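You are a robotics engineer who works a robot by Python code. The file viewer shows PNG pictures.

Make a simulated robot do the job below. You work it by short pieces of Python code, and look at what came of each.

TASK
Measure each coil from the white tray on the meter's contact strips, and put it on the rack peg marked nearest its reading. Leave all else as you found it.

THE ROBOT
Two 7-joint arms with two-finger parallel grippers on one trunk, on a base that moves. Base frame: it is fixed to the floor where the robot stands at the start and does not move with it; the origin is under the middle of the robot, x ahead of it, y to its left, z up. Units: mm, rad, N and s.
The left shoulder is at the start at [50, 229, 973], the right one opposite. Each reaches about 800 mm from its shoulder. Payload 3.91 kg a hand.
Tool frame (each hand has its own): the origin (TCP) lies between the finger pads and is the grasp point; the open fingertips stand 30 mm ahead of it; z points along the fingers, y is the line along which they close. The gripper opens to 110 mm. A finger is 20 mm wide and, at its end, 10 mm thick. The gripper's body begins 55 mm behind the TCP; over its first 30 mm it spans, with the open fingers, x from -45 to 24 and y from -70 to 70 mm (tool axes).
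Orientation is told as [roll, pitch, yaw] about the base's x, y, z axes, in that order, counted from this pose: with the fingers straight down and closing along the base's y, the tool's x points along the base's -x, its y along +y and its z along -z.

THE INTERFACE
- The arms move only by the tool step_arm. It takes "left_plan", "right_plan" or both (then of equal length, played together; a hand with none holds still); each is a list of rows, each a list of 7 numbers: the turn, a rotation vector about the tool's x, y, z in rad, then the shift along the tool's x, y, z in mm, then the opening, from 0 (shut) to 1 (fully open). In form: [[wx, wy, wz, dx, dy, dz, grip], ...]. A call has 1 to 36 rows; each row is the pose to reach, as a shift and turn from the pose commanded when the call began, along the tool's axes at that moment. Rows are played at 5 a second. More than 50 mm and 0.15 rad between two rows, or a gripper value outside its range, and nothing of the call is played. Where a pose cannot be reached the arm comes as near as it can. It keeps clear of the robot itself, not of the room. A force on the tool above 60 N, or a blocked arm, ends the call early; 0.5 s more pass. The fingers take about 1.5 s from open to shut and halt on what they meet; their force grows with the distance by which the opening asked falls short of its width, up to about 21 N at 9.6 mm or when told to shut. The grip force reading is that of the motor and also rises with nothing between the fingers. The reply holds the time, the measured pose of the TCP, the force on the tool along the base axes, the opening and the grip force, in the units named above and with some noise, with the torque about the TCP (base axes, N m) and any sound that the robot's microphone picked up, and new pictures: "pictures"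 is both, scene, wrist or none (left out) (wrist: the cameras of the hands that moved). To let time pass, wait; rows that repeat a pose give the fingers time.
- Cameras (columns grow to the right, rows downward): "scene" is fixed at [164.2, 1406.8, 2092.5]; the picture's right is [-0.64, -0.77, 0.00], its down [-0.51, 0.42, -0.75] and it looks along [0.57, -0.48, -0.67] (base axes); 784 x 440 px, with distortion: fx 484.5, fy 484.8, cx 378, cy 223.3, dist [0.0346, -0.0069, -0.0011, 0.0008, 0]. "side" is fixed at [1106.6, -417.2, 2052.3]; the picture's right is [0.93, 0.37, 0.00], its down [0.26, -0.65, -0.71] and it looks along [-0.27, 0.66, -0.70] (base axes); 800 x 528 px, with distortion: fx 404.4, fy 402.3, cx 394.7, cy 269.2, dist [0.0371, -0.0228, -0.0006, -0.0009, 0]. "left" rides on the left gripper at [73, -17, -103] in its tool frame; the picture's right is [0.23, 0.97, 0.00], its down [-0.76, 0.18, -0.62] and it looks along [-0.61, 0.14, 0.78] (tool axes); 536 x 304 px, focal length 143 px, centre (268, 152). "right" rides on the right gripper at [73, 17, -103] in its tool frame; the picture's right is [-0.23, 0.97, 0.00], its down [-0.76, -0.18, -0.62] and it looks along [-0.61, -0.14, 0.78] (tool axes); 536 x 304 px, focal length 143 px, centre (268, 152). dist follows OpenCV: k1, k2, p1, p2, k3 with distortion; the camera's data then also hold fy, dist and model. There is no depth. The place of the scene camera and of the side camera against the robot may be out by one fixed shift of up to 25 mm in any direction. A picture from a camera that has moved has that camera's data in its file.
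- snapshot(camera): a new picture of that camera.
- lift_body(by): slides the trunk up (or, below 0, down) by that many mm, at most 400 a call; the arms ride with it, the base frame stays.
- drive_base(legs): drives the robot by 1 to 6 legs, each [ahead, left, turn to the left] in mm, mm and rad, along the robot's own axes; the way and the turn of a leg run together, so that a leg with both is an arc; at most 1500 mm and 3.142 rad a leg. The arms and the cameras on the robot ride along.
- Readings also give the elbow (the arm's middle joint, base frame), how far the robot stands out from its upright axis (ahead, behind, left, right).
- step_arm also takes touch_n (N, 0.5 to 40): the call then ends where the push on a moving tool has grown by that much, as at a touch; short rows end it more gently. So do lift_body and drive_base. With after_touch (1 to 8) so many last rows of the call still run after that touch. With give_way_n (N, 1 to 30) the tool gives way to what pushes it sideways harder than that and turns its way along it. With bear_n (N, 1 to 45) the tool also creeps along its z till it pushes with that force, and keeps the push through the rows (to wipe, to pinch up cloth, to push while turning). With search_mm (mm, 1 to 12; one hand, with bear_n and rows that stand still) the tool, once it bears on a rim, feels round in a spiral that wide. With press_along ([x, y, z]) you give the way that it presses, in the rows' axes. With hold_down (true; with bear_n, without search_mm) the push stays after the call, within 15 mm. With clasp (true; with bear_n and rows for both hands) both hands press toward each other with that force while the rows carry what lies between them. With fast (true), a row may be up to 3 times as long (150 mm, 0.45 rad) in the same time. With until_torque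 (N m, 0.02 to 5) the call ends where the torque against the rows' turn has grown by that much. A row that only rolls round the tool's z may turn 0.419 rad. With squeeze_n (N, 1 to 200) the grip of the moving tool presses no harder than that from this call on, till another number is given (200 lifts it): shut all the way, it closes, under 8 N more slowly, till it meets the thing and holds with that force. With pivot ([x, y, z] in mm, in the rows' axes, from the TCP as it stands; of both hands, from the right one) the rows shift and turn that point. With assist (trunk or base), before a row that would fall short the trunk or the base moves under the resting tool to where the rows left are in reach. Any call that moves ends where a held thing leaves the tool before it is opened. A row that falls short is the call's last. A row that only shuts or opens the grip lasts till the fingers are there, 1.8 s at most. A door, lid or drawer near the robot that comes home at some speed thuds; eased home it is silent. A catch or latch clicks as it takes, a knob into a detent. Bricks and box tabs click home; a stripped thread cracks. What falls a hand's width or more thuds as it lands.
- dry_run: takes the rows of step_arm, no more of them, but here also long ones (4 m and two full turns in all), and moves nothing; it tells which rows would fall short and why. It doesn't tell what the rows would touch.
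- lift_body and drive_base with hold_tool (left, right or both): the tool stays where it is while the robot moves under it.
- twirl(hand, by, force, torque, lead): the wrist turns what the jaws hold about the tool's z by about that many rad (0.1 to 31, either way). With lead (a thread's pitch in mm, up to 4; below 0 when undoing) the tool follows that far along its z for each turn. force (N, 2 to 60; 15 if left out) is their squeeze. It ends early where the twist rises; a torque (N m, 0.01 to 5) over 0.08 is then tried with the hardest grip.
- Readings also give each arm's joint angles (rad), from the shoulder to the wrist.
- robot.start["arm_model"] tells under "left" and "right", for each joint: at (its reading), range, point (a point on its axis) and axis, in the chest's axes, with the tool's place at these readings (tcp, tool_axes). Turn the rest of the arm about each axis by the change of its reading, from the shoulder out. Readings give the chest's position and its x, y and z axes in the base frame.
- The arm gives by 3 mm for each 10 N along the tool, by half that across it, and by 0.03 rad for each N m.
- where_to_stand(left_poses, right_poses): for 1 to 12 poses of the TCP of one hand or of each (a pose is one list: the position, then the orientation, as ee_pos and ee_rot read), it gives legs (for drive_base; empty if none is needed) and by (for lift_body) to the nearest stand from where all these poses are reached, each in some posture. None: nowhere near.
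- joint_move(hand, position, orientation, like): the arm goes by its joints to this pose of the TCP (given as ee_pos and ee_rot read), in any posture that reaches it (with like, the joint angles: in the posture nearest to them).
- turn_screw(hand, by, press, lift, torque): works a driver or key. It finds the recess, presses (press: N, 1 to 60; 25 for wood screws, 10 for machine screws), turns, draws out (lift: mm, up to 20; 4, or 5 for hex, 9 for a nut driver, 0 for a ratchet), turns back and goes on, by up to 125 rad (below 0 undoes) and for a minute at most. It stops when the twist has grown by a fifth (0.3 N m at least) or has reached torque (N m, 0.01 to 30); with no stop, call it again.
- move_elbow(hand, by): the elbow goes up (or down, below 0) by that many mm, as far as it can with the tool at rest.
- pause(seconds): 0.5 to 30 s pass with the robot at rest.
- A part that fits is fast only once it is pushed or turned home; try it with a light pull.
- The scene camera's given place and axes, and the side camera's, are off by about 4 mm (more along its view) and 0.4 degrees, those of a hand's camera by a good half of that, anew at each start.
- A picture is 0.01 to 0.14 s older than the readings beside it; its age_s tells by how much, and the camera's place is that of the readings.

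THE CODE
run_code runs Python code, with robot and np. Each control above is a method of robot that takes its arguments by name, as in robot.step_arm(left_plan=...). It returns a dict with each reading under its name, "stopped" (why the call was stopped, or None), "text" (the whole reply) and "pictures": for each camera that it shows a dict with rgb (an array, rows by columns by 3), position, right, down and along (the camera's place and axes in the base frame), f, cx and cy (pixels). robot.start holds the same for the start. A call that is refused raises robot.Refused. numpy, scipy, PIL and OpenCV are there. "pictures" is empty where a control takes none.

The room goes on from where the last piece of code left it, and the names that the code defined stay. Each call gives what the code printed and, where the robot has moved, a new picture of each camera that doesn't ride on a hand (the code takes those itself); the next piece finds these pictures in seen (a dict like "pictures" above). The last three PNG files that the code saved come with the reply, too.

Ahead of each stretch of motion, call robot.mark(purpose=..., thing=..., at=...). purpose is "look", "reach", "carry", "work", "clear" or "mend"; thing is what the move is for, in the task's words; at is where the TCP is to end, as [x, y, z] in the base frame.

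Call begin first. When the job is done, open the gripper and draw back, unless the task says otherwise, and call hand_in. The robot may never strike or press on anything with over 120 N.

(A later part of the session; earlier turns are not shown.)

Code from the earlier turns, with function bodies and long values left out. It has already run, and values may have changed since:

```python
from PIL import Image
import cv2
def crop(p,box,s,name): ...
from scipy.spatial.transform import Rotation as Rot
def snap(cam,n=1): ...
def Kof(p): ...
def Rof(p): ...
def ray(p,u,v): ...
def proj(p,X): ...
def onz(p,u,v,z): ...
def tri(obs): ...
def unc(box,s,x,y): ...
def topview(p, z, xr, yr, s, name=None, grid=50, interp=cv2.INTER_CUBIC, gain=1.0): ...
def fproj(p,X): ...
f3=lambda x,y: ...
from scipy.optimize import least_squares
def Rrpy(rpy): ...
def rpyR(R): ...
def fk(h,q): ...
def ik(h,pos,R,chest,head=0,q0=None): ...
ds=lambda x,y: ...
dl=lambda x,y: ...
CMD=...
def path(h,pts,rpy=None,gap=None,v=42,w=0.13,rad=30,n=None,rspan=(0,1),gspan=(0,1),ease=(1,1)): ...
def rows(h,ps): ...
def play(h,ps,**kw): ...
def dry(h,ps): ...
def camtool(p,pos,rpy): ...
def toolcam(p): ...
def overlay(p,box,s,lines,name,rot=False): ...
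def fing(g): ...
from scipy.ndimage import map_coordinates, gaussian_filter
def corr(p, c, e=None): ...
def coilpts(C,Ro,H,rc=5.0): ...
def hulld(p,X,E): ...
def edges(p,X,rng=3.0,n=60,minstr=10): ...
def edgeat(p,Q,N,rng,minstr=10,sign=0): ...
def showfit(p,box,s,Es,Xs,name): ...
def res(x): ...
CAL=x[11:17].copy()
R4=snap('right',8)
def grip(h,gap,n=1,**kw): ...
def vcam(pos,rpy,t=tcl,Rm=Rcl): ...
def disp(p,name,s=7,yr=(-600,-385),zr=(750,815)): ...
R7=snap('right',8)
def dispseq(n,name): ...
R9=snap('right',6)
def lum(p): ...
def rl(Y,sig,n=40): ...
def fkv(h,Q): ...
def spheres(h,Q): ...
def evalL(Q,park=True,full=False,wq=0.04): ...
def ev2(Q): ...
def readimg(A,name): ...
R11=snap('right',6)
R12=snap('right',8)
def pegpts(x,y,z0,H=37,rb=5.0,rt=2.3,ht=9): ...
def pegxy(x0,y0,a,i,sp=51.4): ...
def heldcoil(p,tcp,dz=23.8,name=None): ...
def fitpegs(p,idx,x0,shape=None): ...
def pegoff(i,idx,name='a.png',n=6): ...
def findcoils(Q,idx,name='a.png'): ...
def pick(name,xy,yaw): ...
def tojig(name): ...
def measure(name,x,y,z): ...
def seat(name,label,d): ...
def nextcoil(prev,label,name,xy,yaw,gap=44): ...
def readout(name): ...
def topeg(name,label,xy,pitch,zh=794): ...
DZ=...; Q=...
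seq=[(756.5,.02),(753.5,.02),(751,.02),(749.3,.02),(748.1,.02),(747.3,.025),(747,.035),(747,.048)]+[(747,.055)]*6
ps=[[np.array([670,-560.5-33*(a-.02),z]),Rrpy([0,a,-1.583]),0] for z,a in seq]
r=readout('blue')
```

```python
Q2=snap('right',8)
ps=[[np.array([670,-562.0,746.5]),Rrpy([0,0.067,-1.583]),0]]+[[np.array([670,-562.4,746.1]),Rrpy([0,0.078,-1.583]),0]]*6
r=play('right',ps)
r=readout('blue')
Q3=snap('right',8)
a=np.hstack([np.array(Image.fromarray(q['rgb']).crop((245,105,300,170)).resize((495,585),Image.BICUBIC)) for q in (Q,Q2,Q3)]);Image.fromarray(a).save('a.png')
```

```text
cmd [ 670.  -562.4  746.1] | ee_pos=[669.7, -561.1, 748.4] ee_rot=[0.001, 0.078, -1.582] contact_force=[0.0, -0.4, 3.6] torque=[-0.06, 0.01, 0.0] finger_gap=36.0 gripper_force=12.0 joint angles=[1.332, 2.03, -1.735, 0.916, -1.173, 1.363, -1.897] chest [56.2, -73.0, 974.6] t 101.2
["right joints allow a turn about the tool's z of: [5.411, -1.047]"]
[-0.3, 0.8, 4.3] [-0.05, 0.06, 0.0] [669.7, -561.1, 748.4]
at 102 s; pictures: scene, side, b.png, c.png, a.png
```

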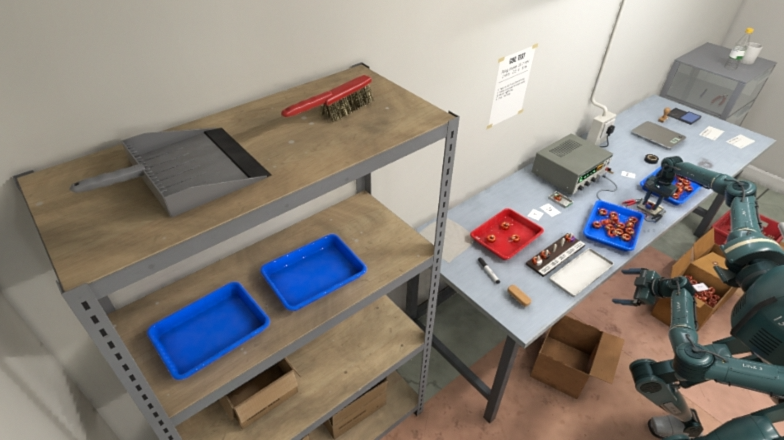

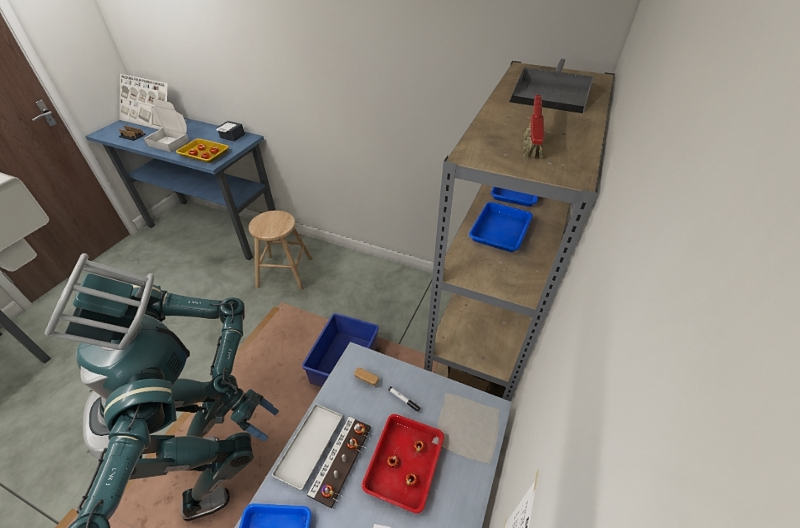

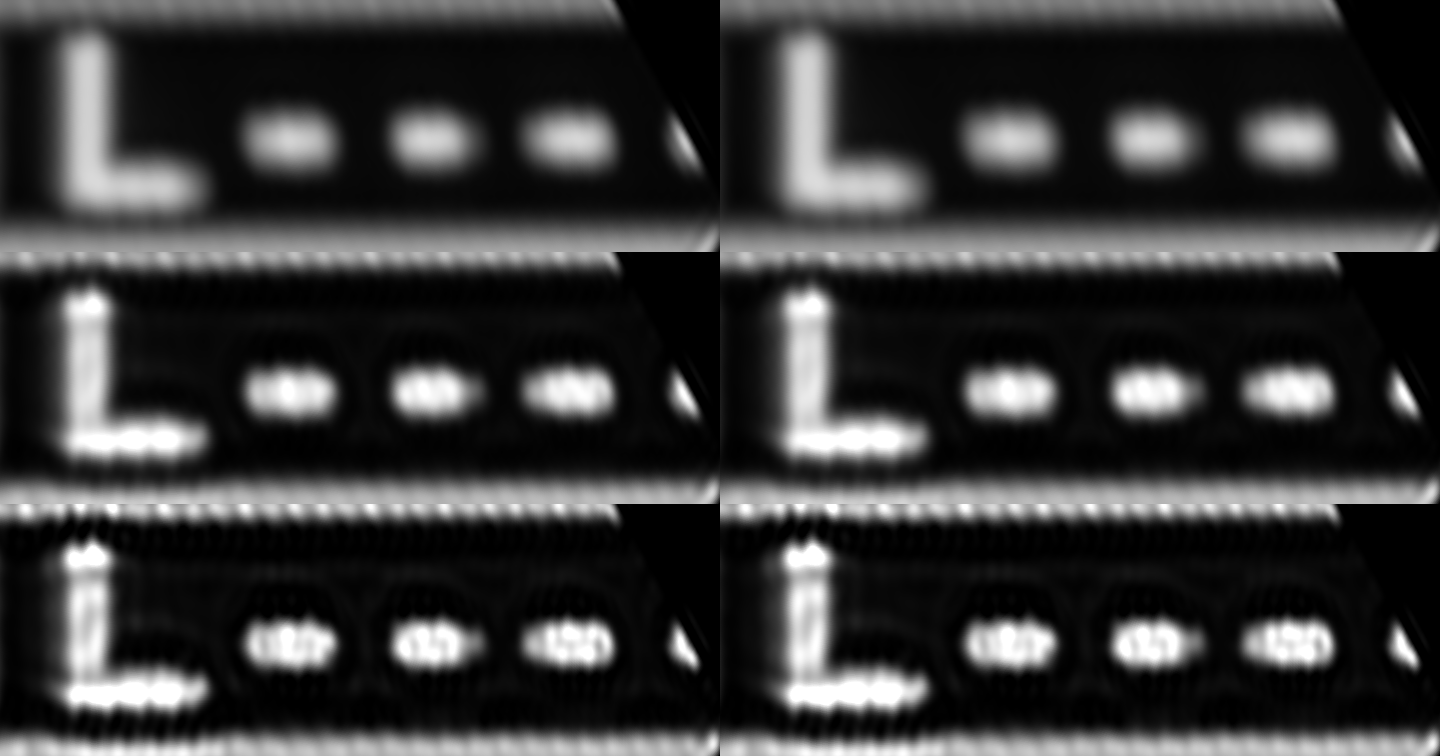

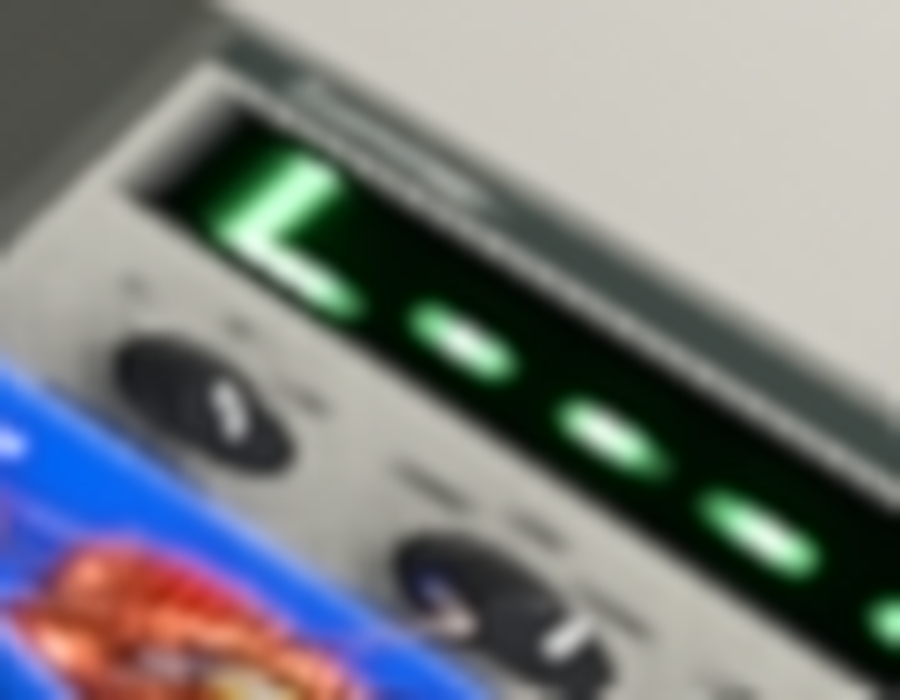

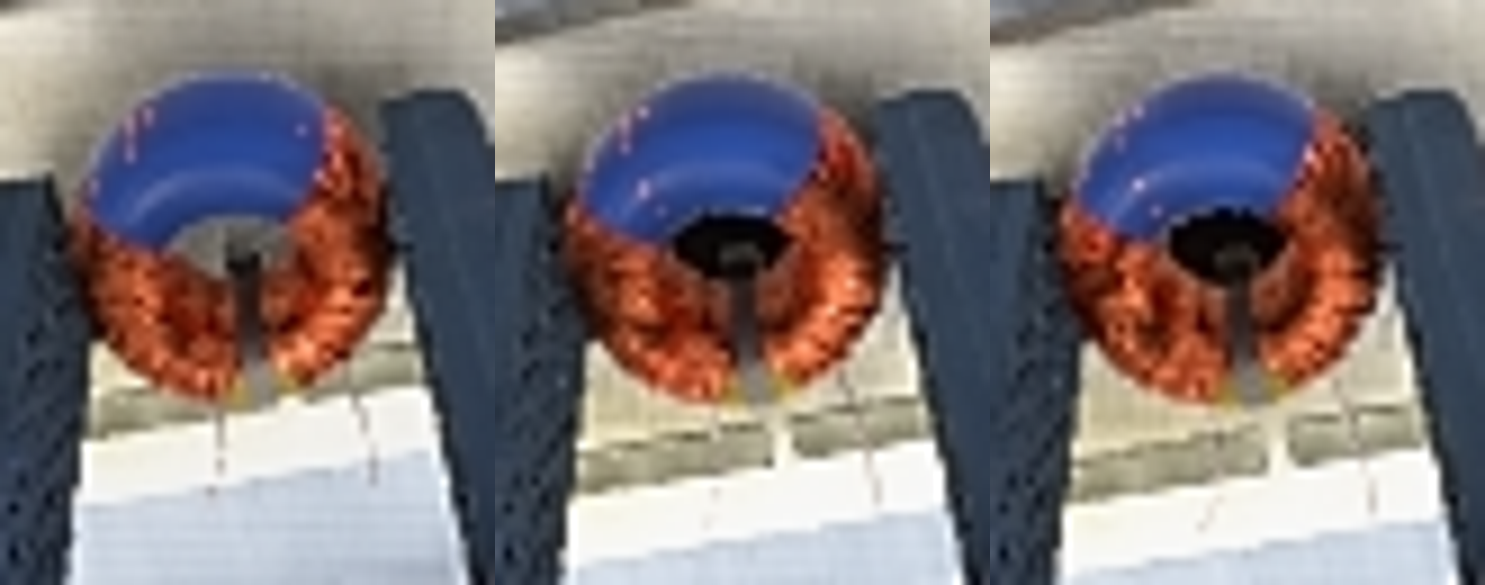

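```python
ps=[[np.array([670.2,-562.4,745.6]),Rrpy([-0.004,0.078,-1.583]),0]]+[[np.array([670.3,-562.4,745.2]),Rrpy([-0.007,0.078,-1.583]),0]]*6
r=play('right',ps)
r=readout('blue')
Q4=snap('right',8)
a=np.hstack([np.array(Image.fromarray(q['rgb']).crop((245,105,300,170)).resize((495,585),Image.BICUBIC)) for q in (Q,Q3,Q4)]);Image.fromarray(a).save('a.png')
```

```text
cmd [ 670.3 -562.4  745.2] | ee_pos=[670.2, -561.2, 748.4] ee_rot=[-0.007, 0.079, -1.583] contact_force=[-1.9, 1.4, 6.8] torque=[0.01, 0.01, -0.03] finger_gap=36.0 gripper_force=11.8 joint angles=[1.33, 2.019, -1.737, 0.899, -1.169, 1.374, -1.901] chest [56.0, -72.8, 974.6] t 103.3
["right joints allow a turn about the tool's z of: [5.411, -1.047]"]
[-2.1, 1.2, 6.5] [0.03, 0.0, -0.02] [670.4, -562.6, 749.4]
at 104 s; pictures: scene, side, b.png, c.png, a.png
```

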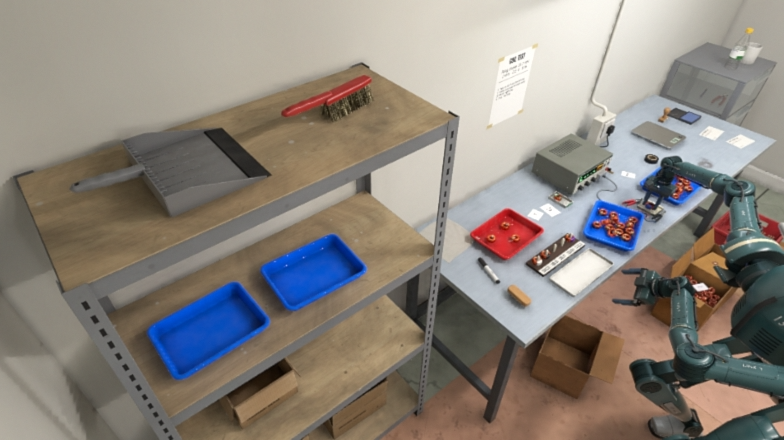

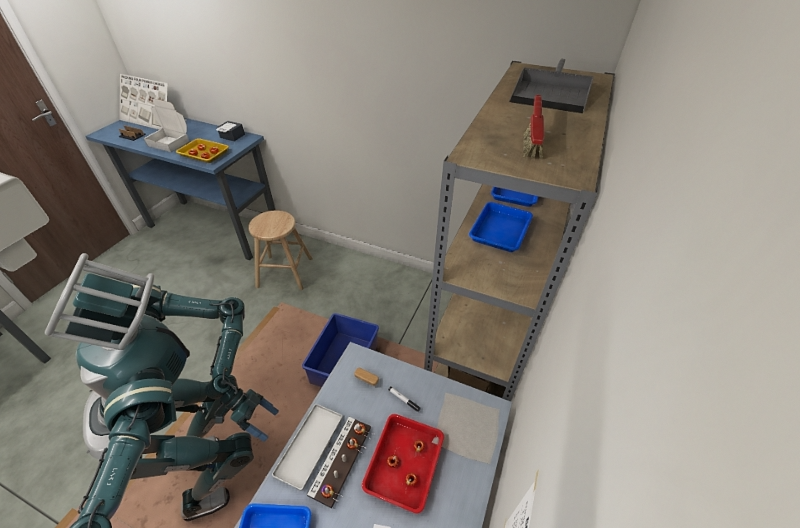

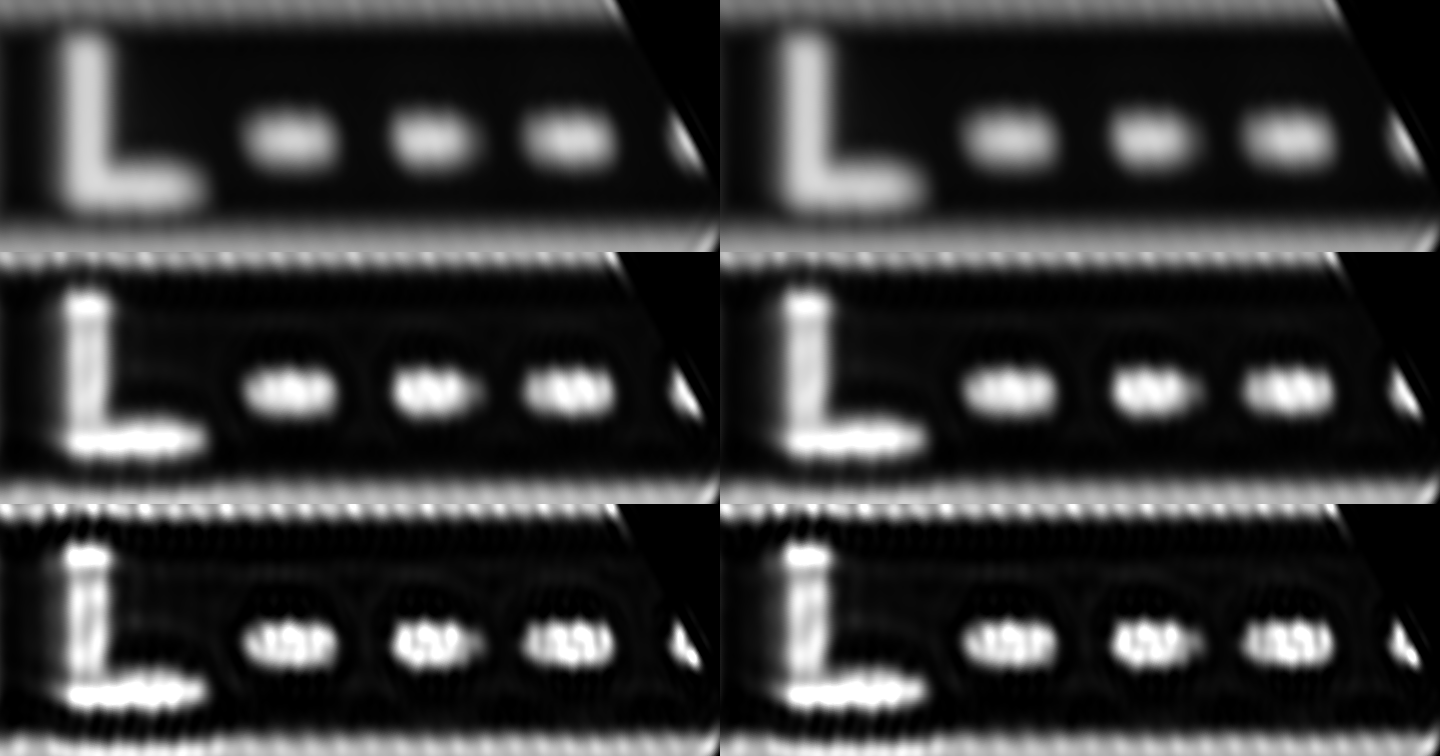

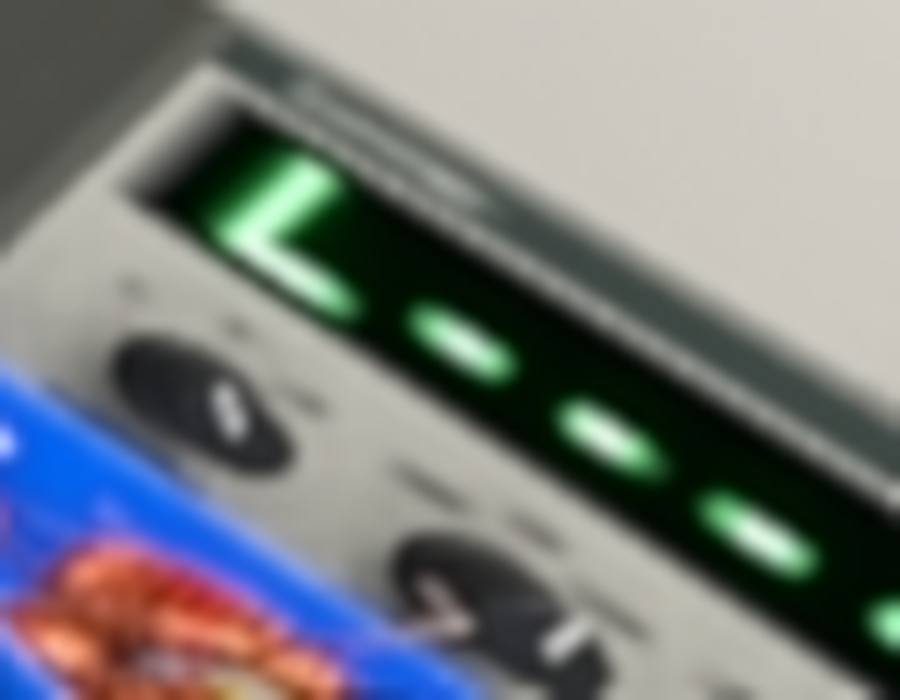

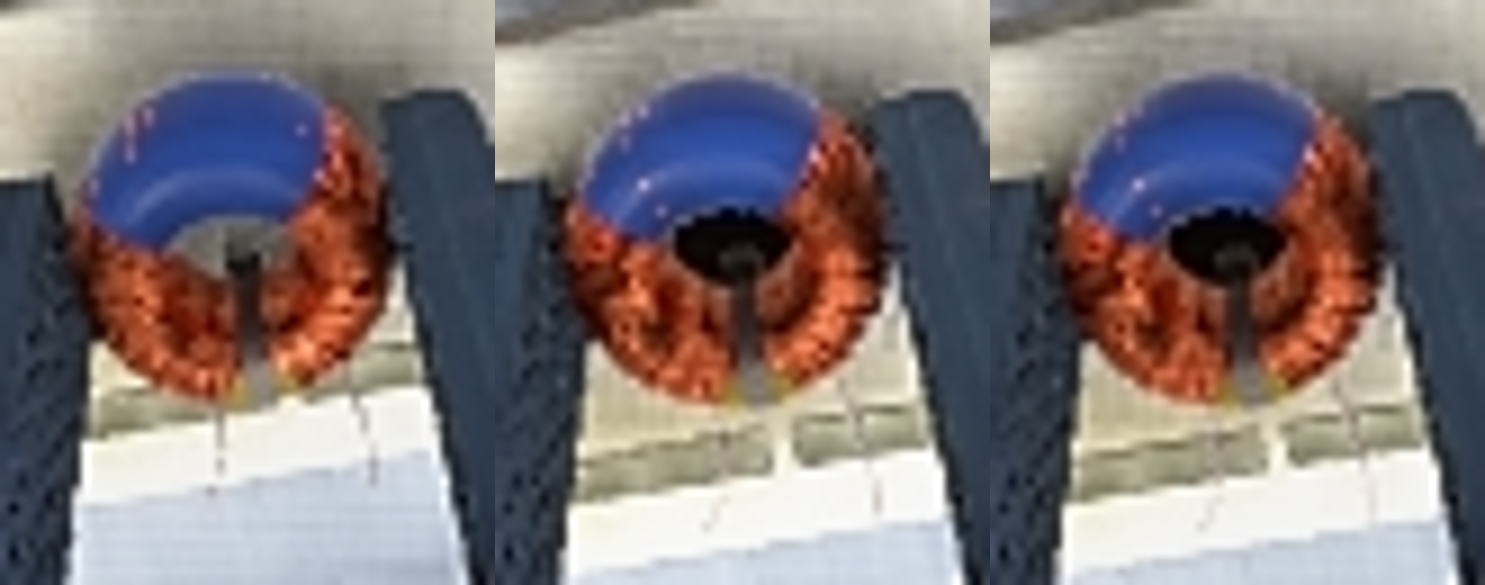

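```python
def topring(th_p,C,rr=(10.5,12.5,14.5),zs=(8.3,9,8.3)):
    a=np.linspace(0,2*np.pi,120,endpoint=False);o=[]
    for r_,z in zip(rr,zs): o.append(np.c_[r_*np.cos(a),r_*np.sin(a),np.full(120,z)])
    return Rot.from_euler('y',-th_p).apply(np.vstack(o))+C
def feat(q):
    f=q['rgbf']+5;return gaussian_filter((f[...,0]-f[...,2])/(f.sum(-1)),0.6)
def reg(qa,qb,box):
    A=feat(qa);B=feat(qb);v,u=np.mgrid[box[1]:box[3],box[0]:box[2]]
    f=lambda x:(map_coordinates(B,[v+x[1],u+x[0]],order=3)*x[2]+x[3]-A[v,u]).ravel()
    return least_squares(f,[0,0,1,0]).x[:2]
for nm,qa,qb in (('black flat',R7,R9),('black tip',R7,R11),('blue .05',Q,Q2),('blue .078',Q,Q4)):
    print(nm,'tapeL',reg(qa,qb,(257,127,264,136)),'tapeR',reg(qa,qb,(278,121,284,129)))
def hp(q):
    Y=lum(q);D=Y-cv2.medianBlur(Y.astype(np.float32),5);return np.clip(160+D*3,0,255).astype(np.uint8)
rowsim=[]
for qs_ in ((R7,R9,R11,R12),(Q,Q2,Q3,Q4)):
    rowsim.append(np.hstack([np.array(Image.fromarray(q['rgb']).crop((252,110,294,170)).resize((378,540),Image.BICUBIC)) for q in qs_]))
Image.fromarray(np.vstack(rowsim)).save('a.png')
tcam=corr(toolcam(Q),CAL)
for th in (0,.05,.1,.15):
    print(th,fproj(tcam,Rot.from_euler('y',-th).apply([[-7,-10,9],[-7,10,9],[46,-11,-8.5],[46,11,-8.5]])+[0.2,.4,-23.5]).round(1).tolist())
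```

```text
black flat tapeL [-0.58 -0.47] tapeR [ 0.18 -0.55]
black tip tapeL [ 0.23 -0.45] tapeR [ 0.29 -1.02]
blue .05 tapeL [-0.14 -0.66] tapeR [ 0.07 -0.96]
blue .078 tapeL [-0.22 -0.97] tapeR [-1.13 -0.2 ]
0 [[258.4, 132.5], [279.5, 128.3], [269.6, 161.0], [287.0, 158.1]]
0.05 [[258.3, 131.9], [279.4, 127.7], [269.7, 162.5], [287.2, 159.5]]
0.1 [[258.2, 131.3], [279.3, 127.1], [269.7, 163.9], [287.4, 161.0]]
0.15 [[258.2, 130.7], [279.2, 126.5], [269.8, 165.3], [287.6, 162.4]]
at 104 s; pictures: a.png
```

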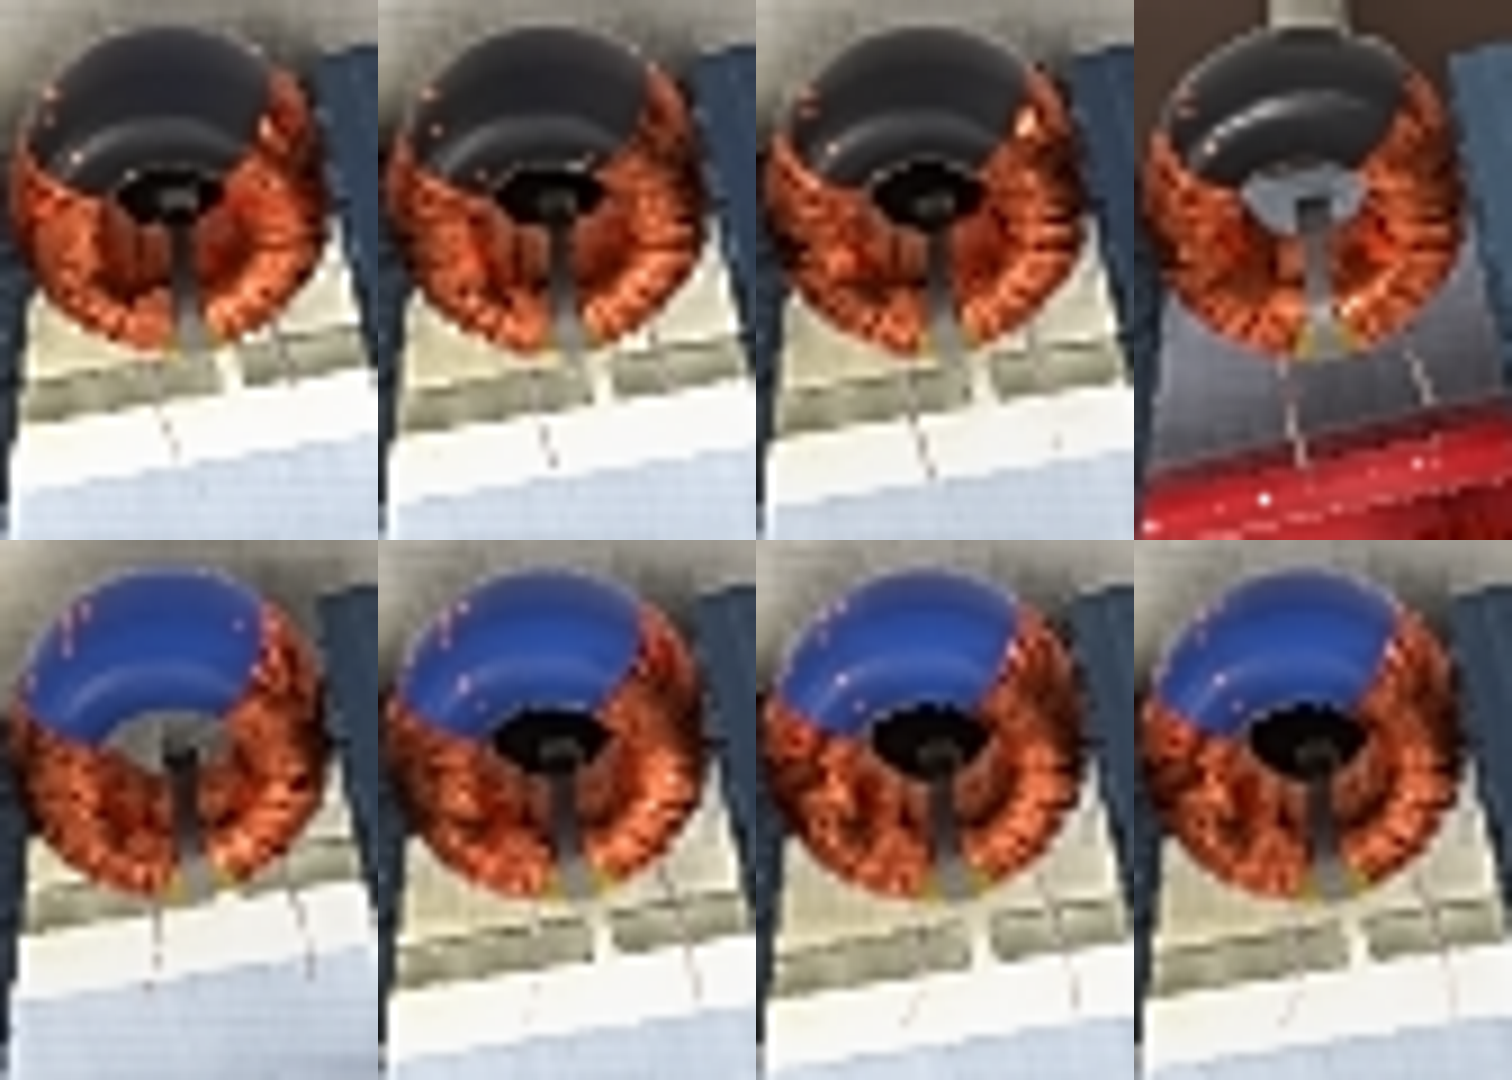

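```python
robot.mark(purpose="work",thing="let the blue-marked coil settle on both contact strips",at=[670,-560,748])
ps=[[np.array([670.0,-562.2,747.6]),Rrpy([0,0.078,-1.583]),0],
    [np.array([670.0,-562.2,747.6]),Rrpy([0,0.078,-1.583]),42/110],
    [np.array([670.0,-560.8,748.0]),Rrpy([0,0.03,-1.583]),42/110],
    [np.array([670.0,-559.6,748.3]),Rrpy([0,-0.02,-1.583]),42/110]]
r=play('right',ps)
r=readout('blue')
Q5=snap('right',8);crop(Q5,(215,65,340,175),8,'a.png');print(heldcoil(corr(toolcam(Q5),CAL),[0,0,0],DZ)[0])
```

```text
cmd [ 670.  -559.6  748.3] | ee_pos=[670.8, -559.0, 749.1] ee_rot=[0.003, -0.02, -1.583] contact_force=[0.2, 0.0, 1.2] torque=[0.03, -0.02, 0.0] finger_gap=41.7 gripper_force=0.2 joint angles=[1.26, 2.056, -1.7, 1.03, -1.248, 1.3, -1.794] chest [56.6, -73.2, 974.5] t 105.4
["right joints allow a turn about the tool's z of: [5.585, -1.222]"]
[-0.1, 1.0, 0.1] [0.03, 0.02, 0.0] [670.7, -559.1, 749.0]
[  0.69   0.26 -23.5 ]
at 106 s; pictures: scene, side, b.png, c.png, a.png
```

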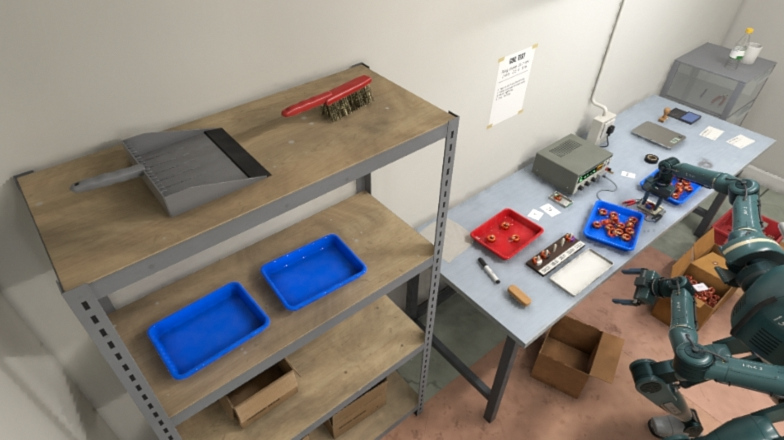

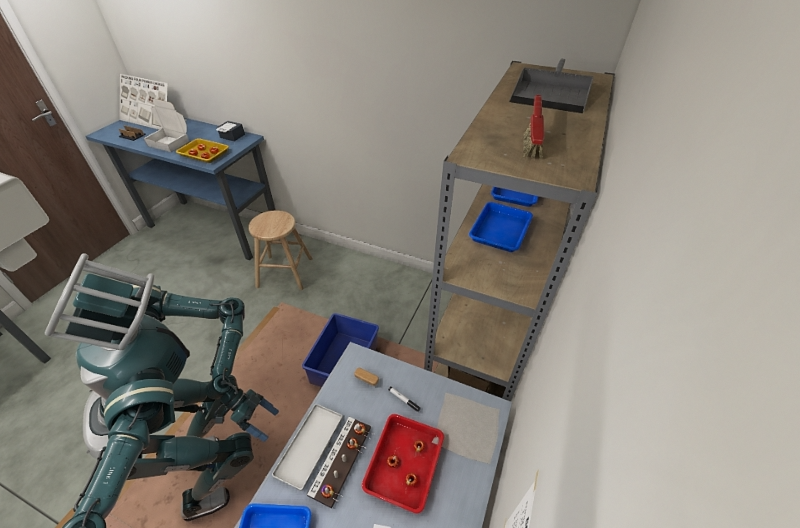

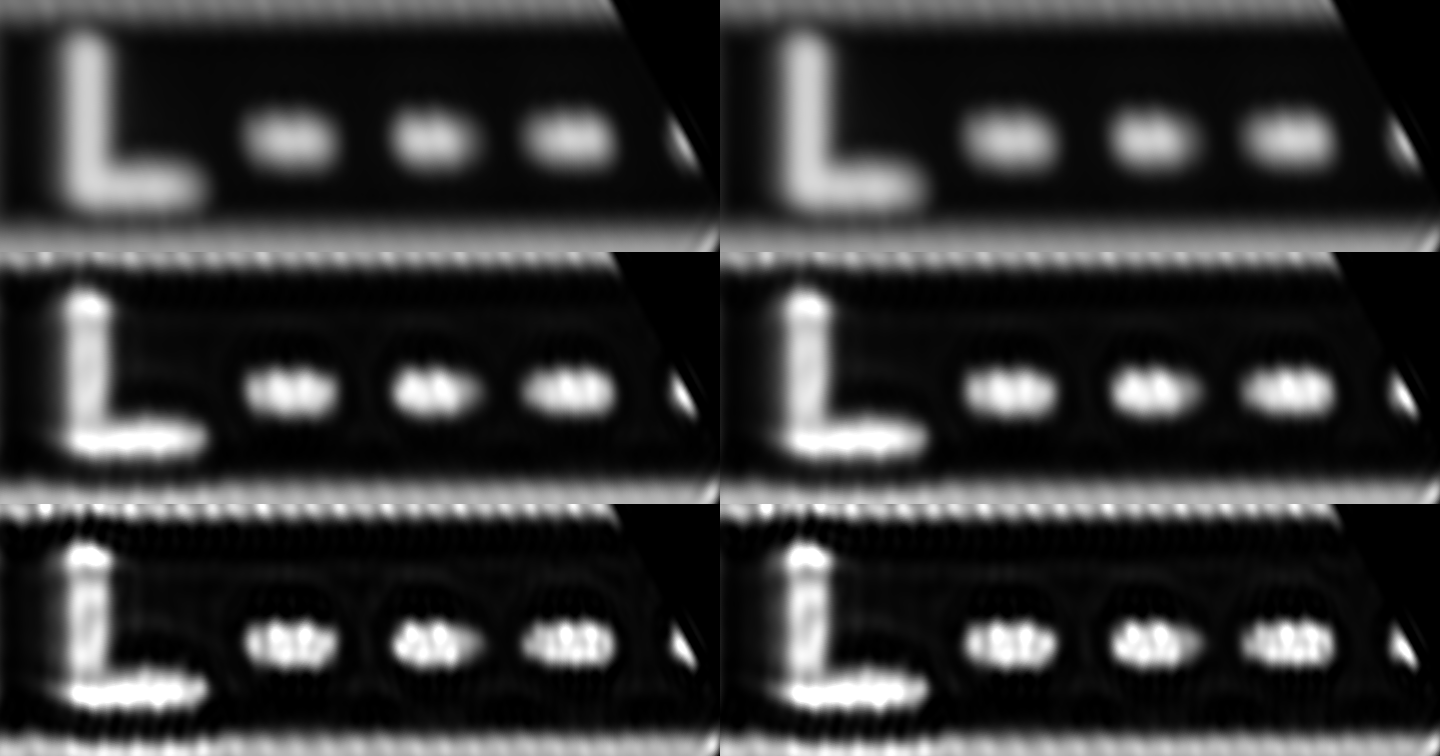

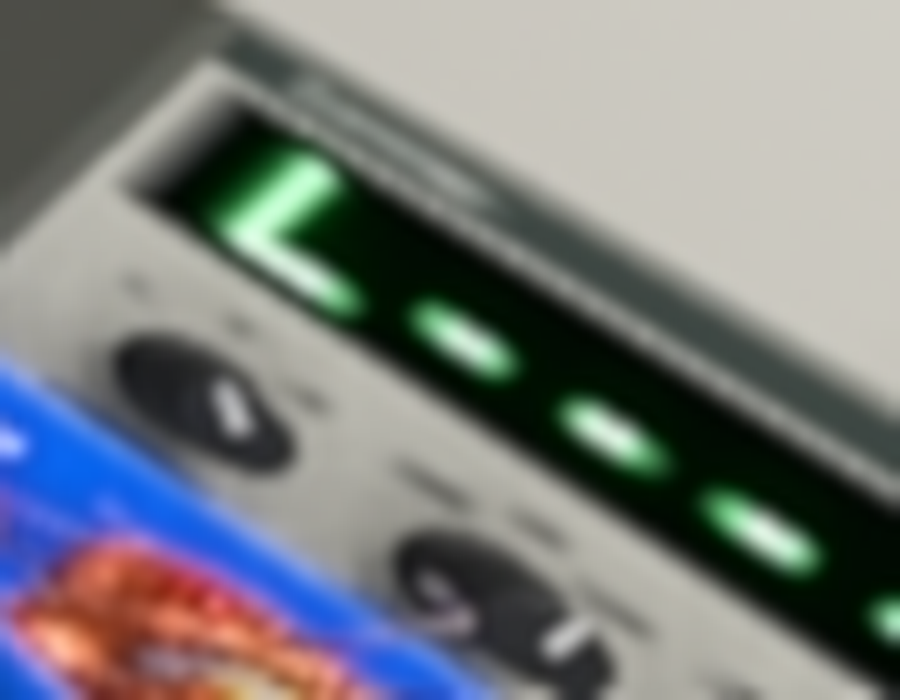

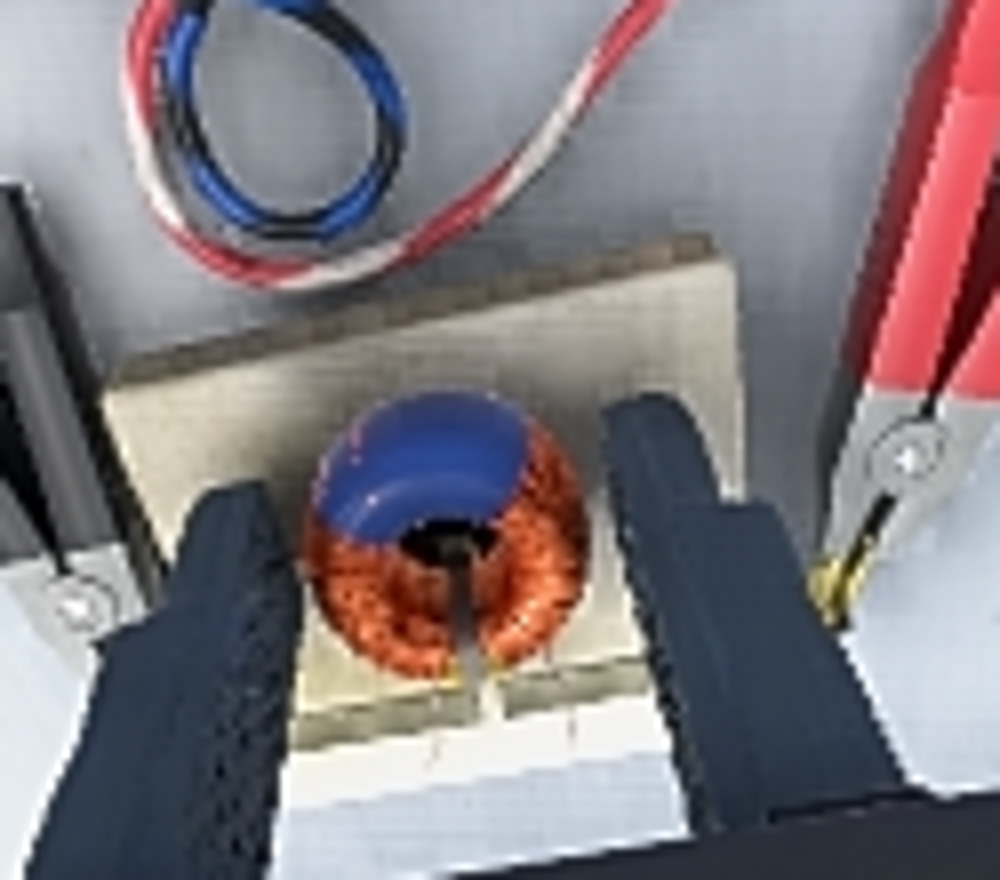

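```python
topview(corr(R12,CAL),706.5,(635,690),(-60,100),9,'a.png',grid=10)
topview(corr(R4,CAL),706.5,(615,690),(-10,110),11,'b.png',grid=10)
Q5=snap('right',16);topview(corr(Q5,CAL),716.5,(640,700),(-620,-530),14,'c.png',grid=10)
```

```text
at 106 s; pictures: a.png, b.png, c.png
```

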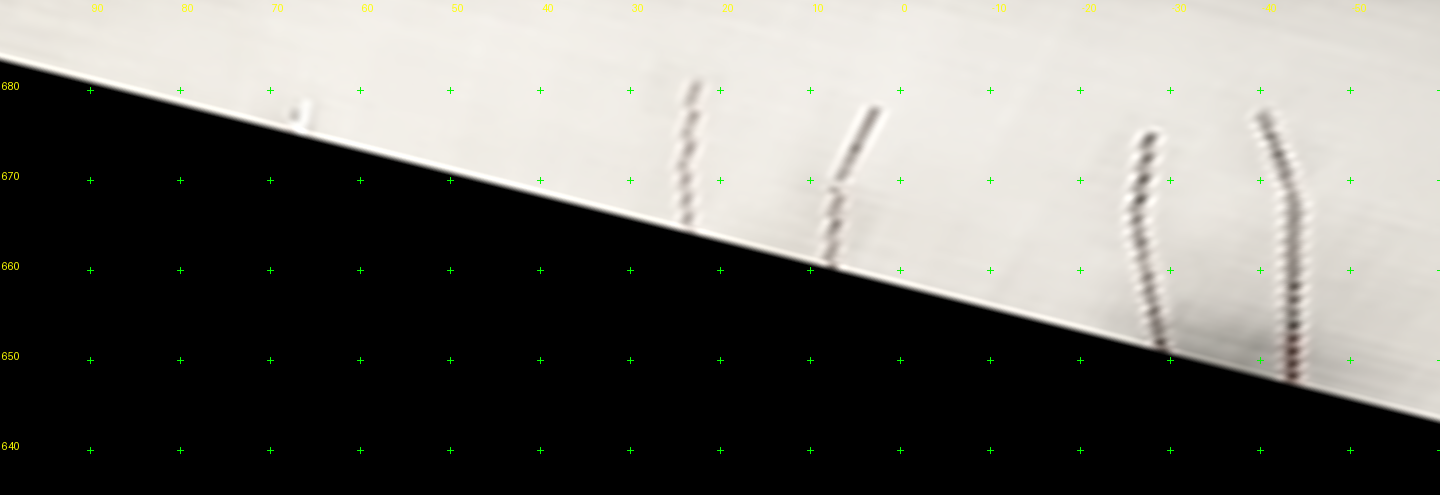

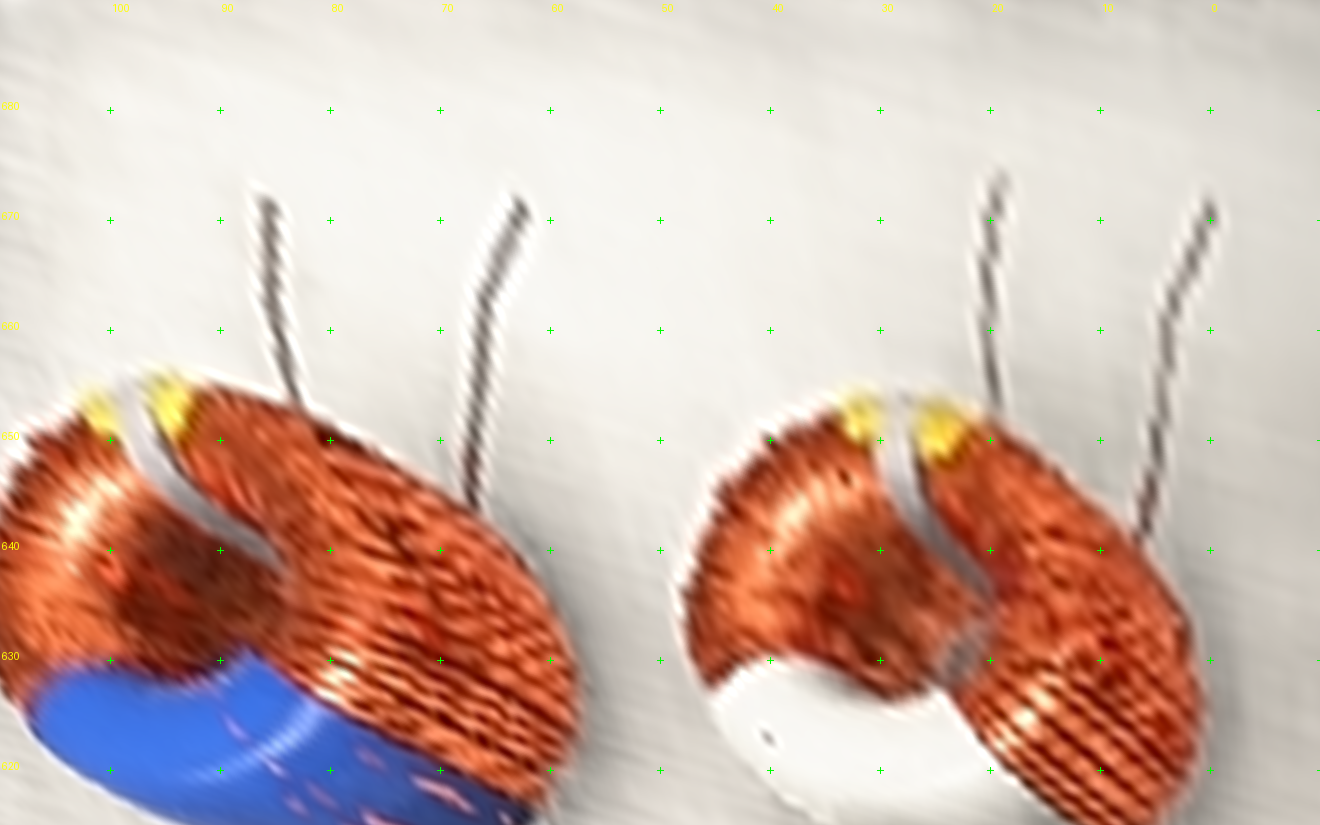

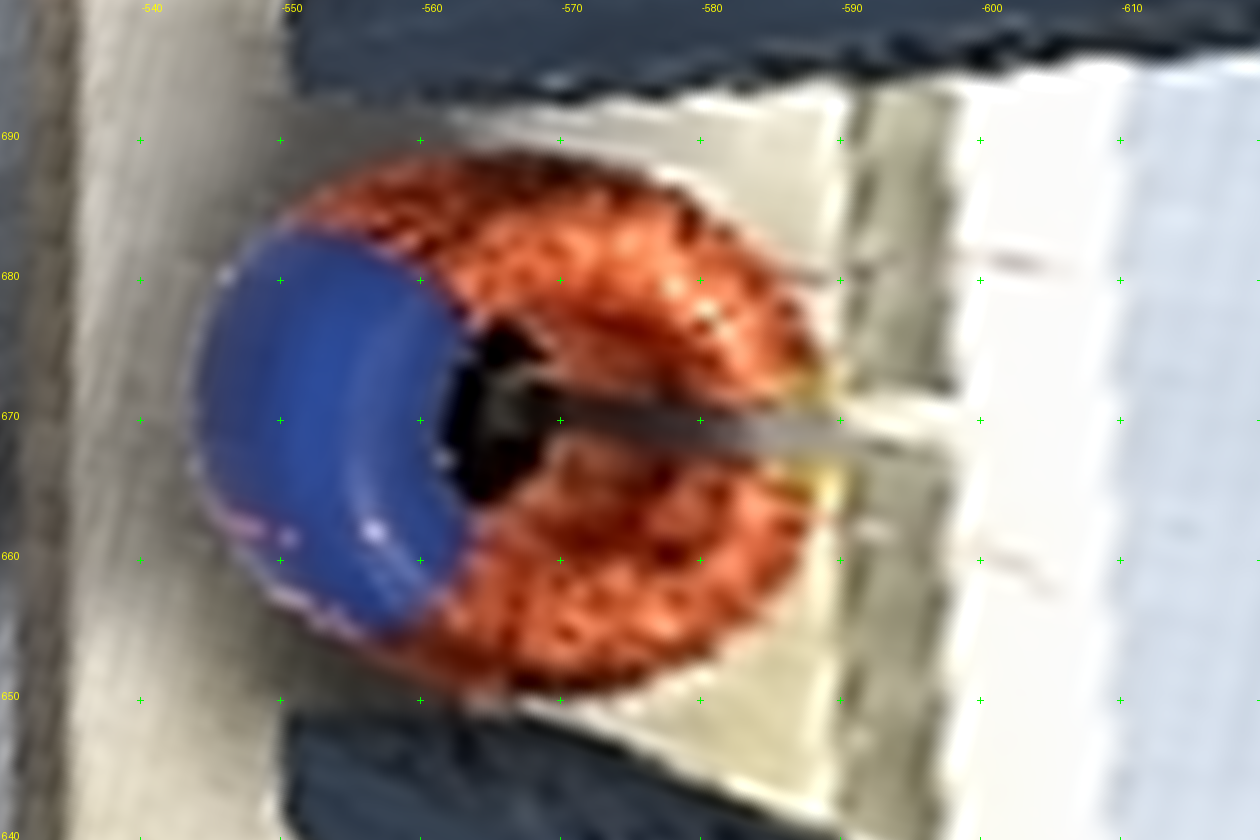

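```python
robot.mark(purpose="work",thing="press the blue-marked coil's leads on the contact strips",at=[670,-559.6,747])
r=grip('right',0,squeeze_n=6)
p0,Rr,_=CMD['right']
r=play('right',[[p0-[0,0,a],Rr,0] for a in (0.6,1.2,1.6,1.6,1.6,1.6,1.6)])
r=readout('blue')
Q6=snap('right',8);crop(Q6,(215,65,340,175),8,'a.png')
```

```text
cmd [ 670.  -559.6  748.3] | ee_pos=[670.8, -559.0, 749.0] ee_rot=[0.002, -0.018, -1.582] contact_force=[0.5, 0.0, 0.5] torque=[0.0, -0.03, 0.01] finger_gap=36.1 gripper_force=6.1 joint angles=[1.26, 2.054, -1.7, 1.028, -1.246, 1.3, -1.796] chest [56.5, -73.3, 974.5] t 106.9
["right joints allow a turn about the tool's z of: [5.585, -1.222]"]
cmd [ 670.  -559.6  746.7] | ee_pos=[670.2, -557.6, 748.3] ee_rot=[0.004, -0.017, -1.581] contact_force=[0.8, 0.4, 4.1] torque=[0.02, -0.04, 0.0] finger_gap=35.9 gripper_force=5.5 joint angles=[1.262, 2.058, -1.702, 1.035, -1.246, 1.297, -1.794] chest [56.3, -73.0, 974.6] t 108.4
["right joints allow a turn about the tool's z of: [5.585, -1.222]"]
[1.2, 1.3, 4.6] [0.0, -0.03, 0.0] [670.2, -557.7, 748.3]
at 109 s; pictures: scene, side, b.png, c.png, a.png
```

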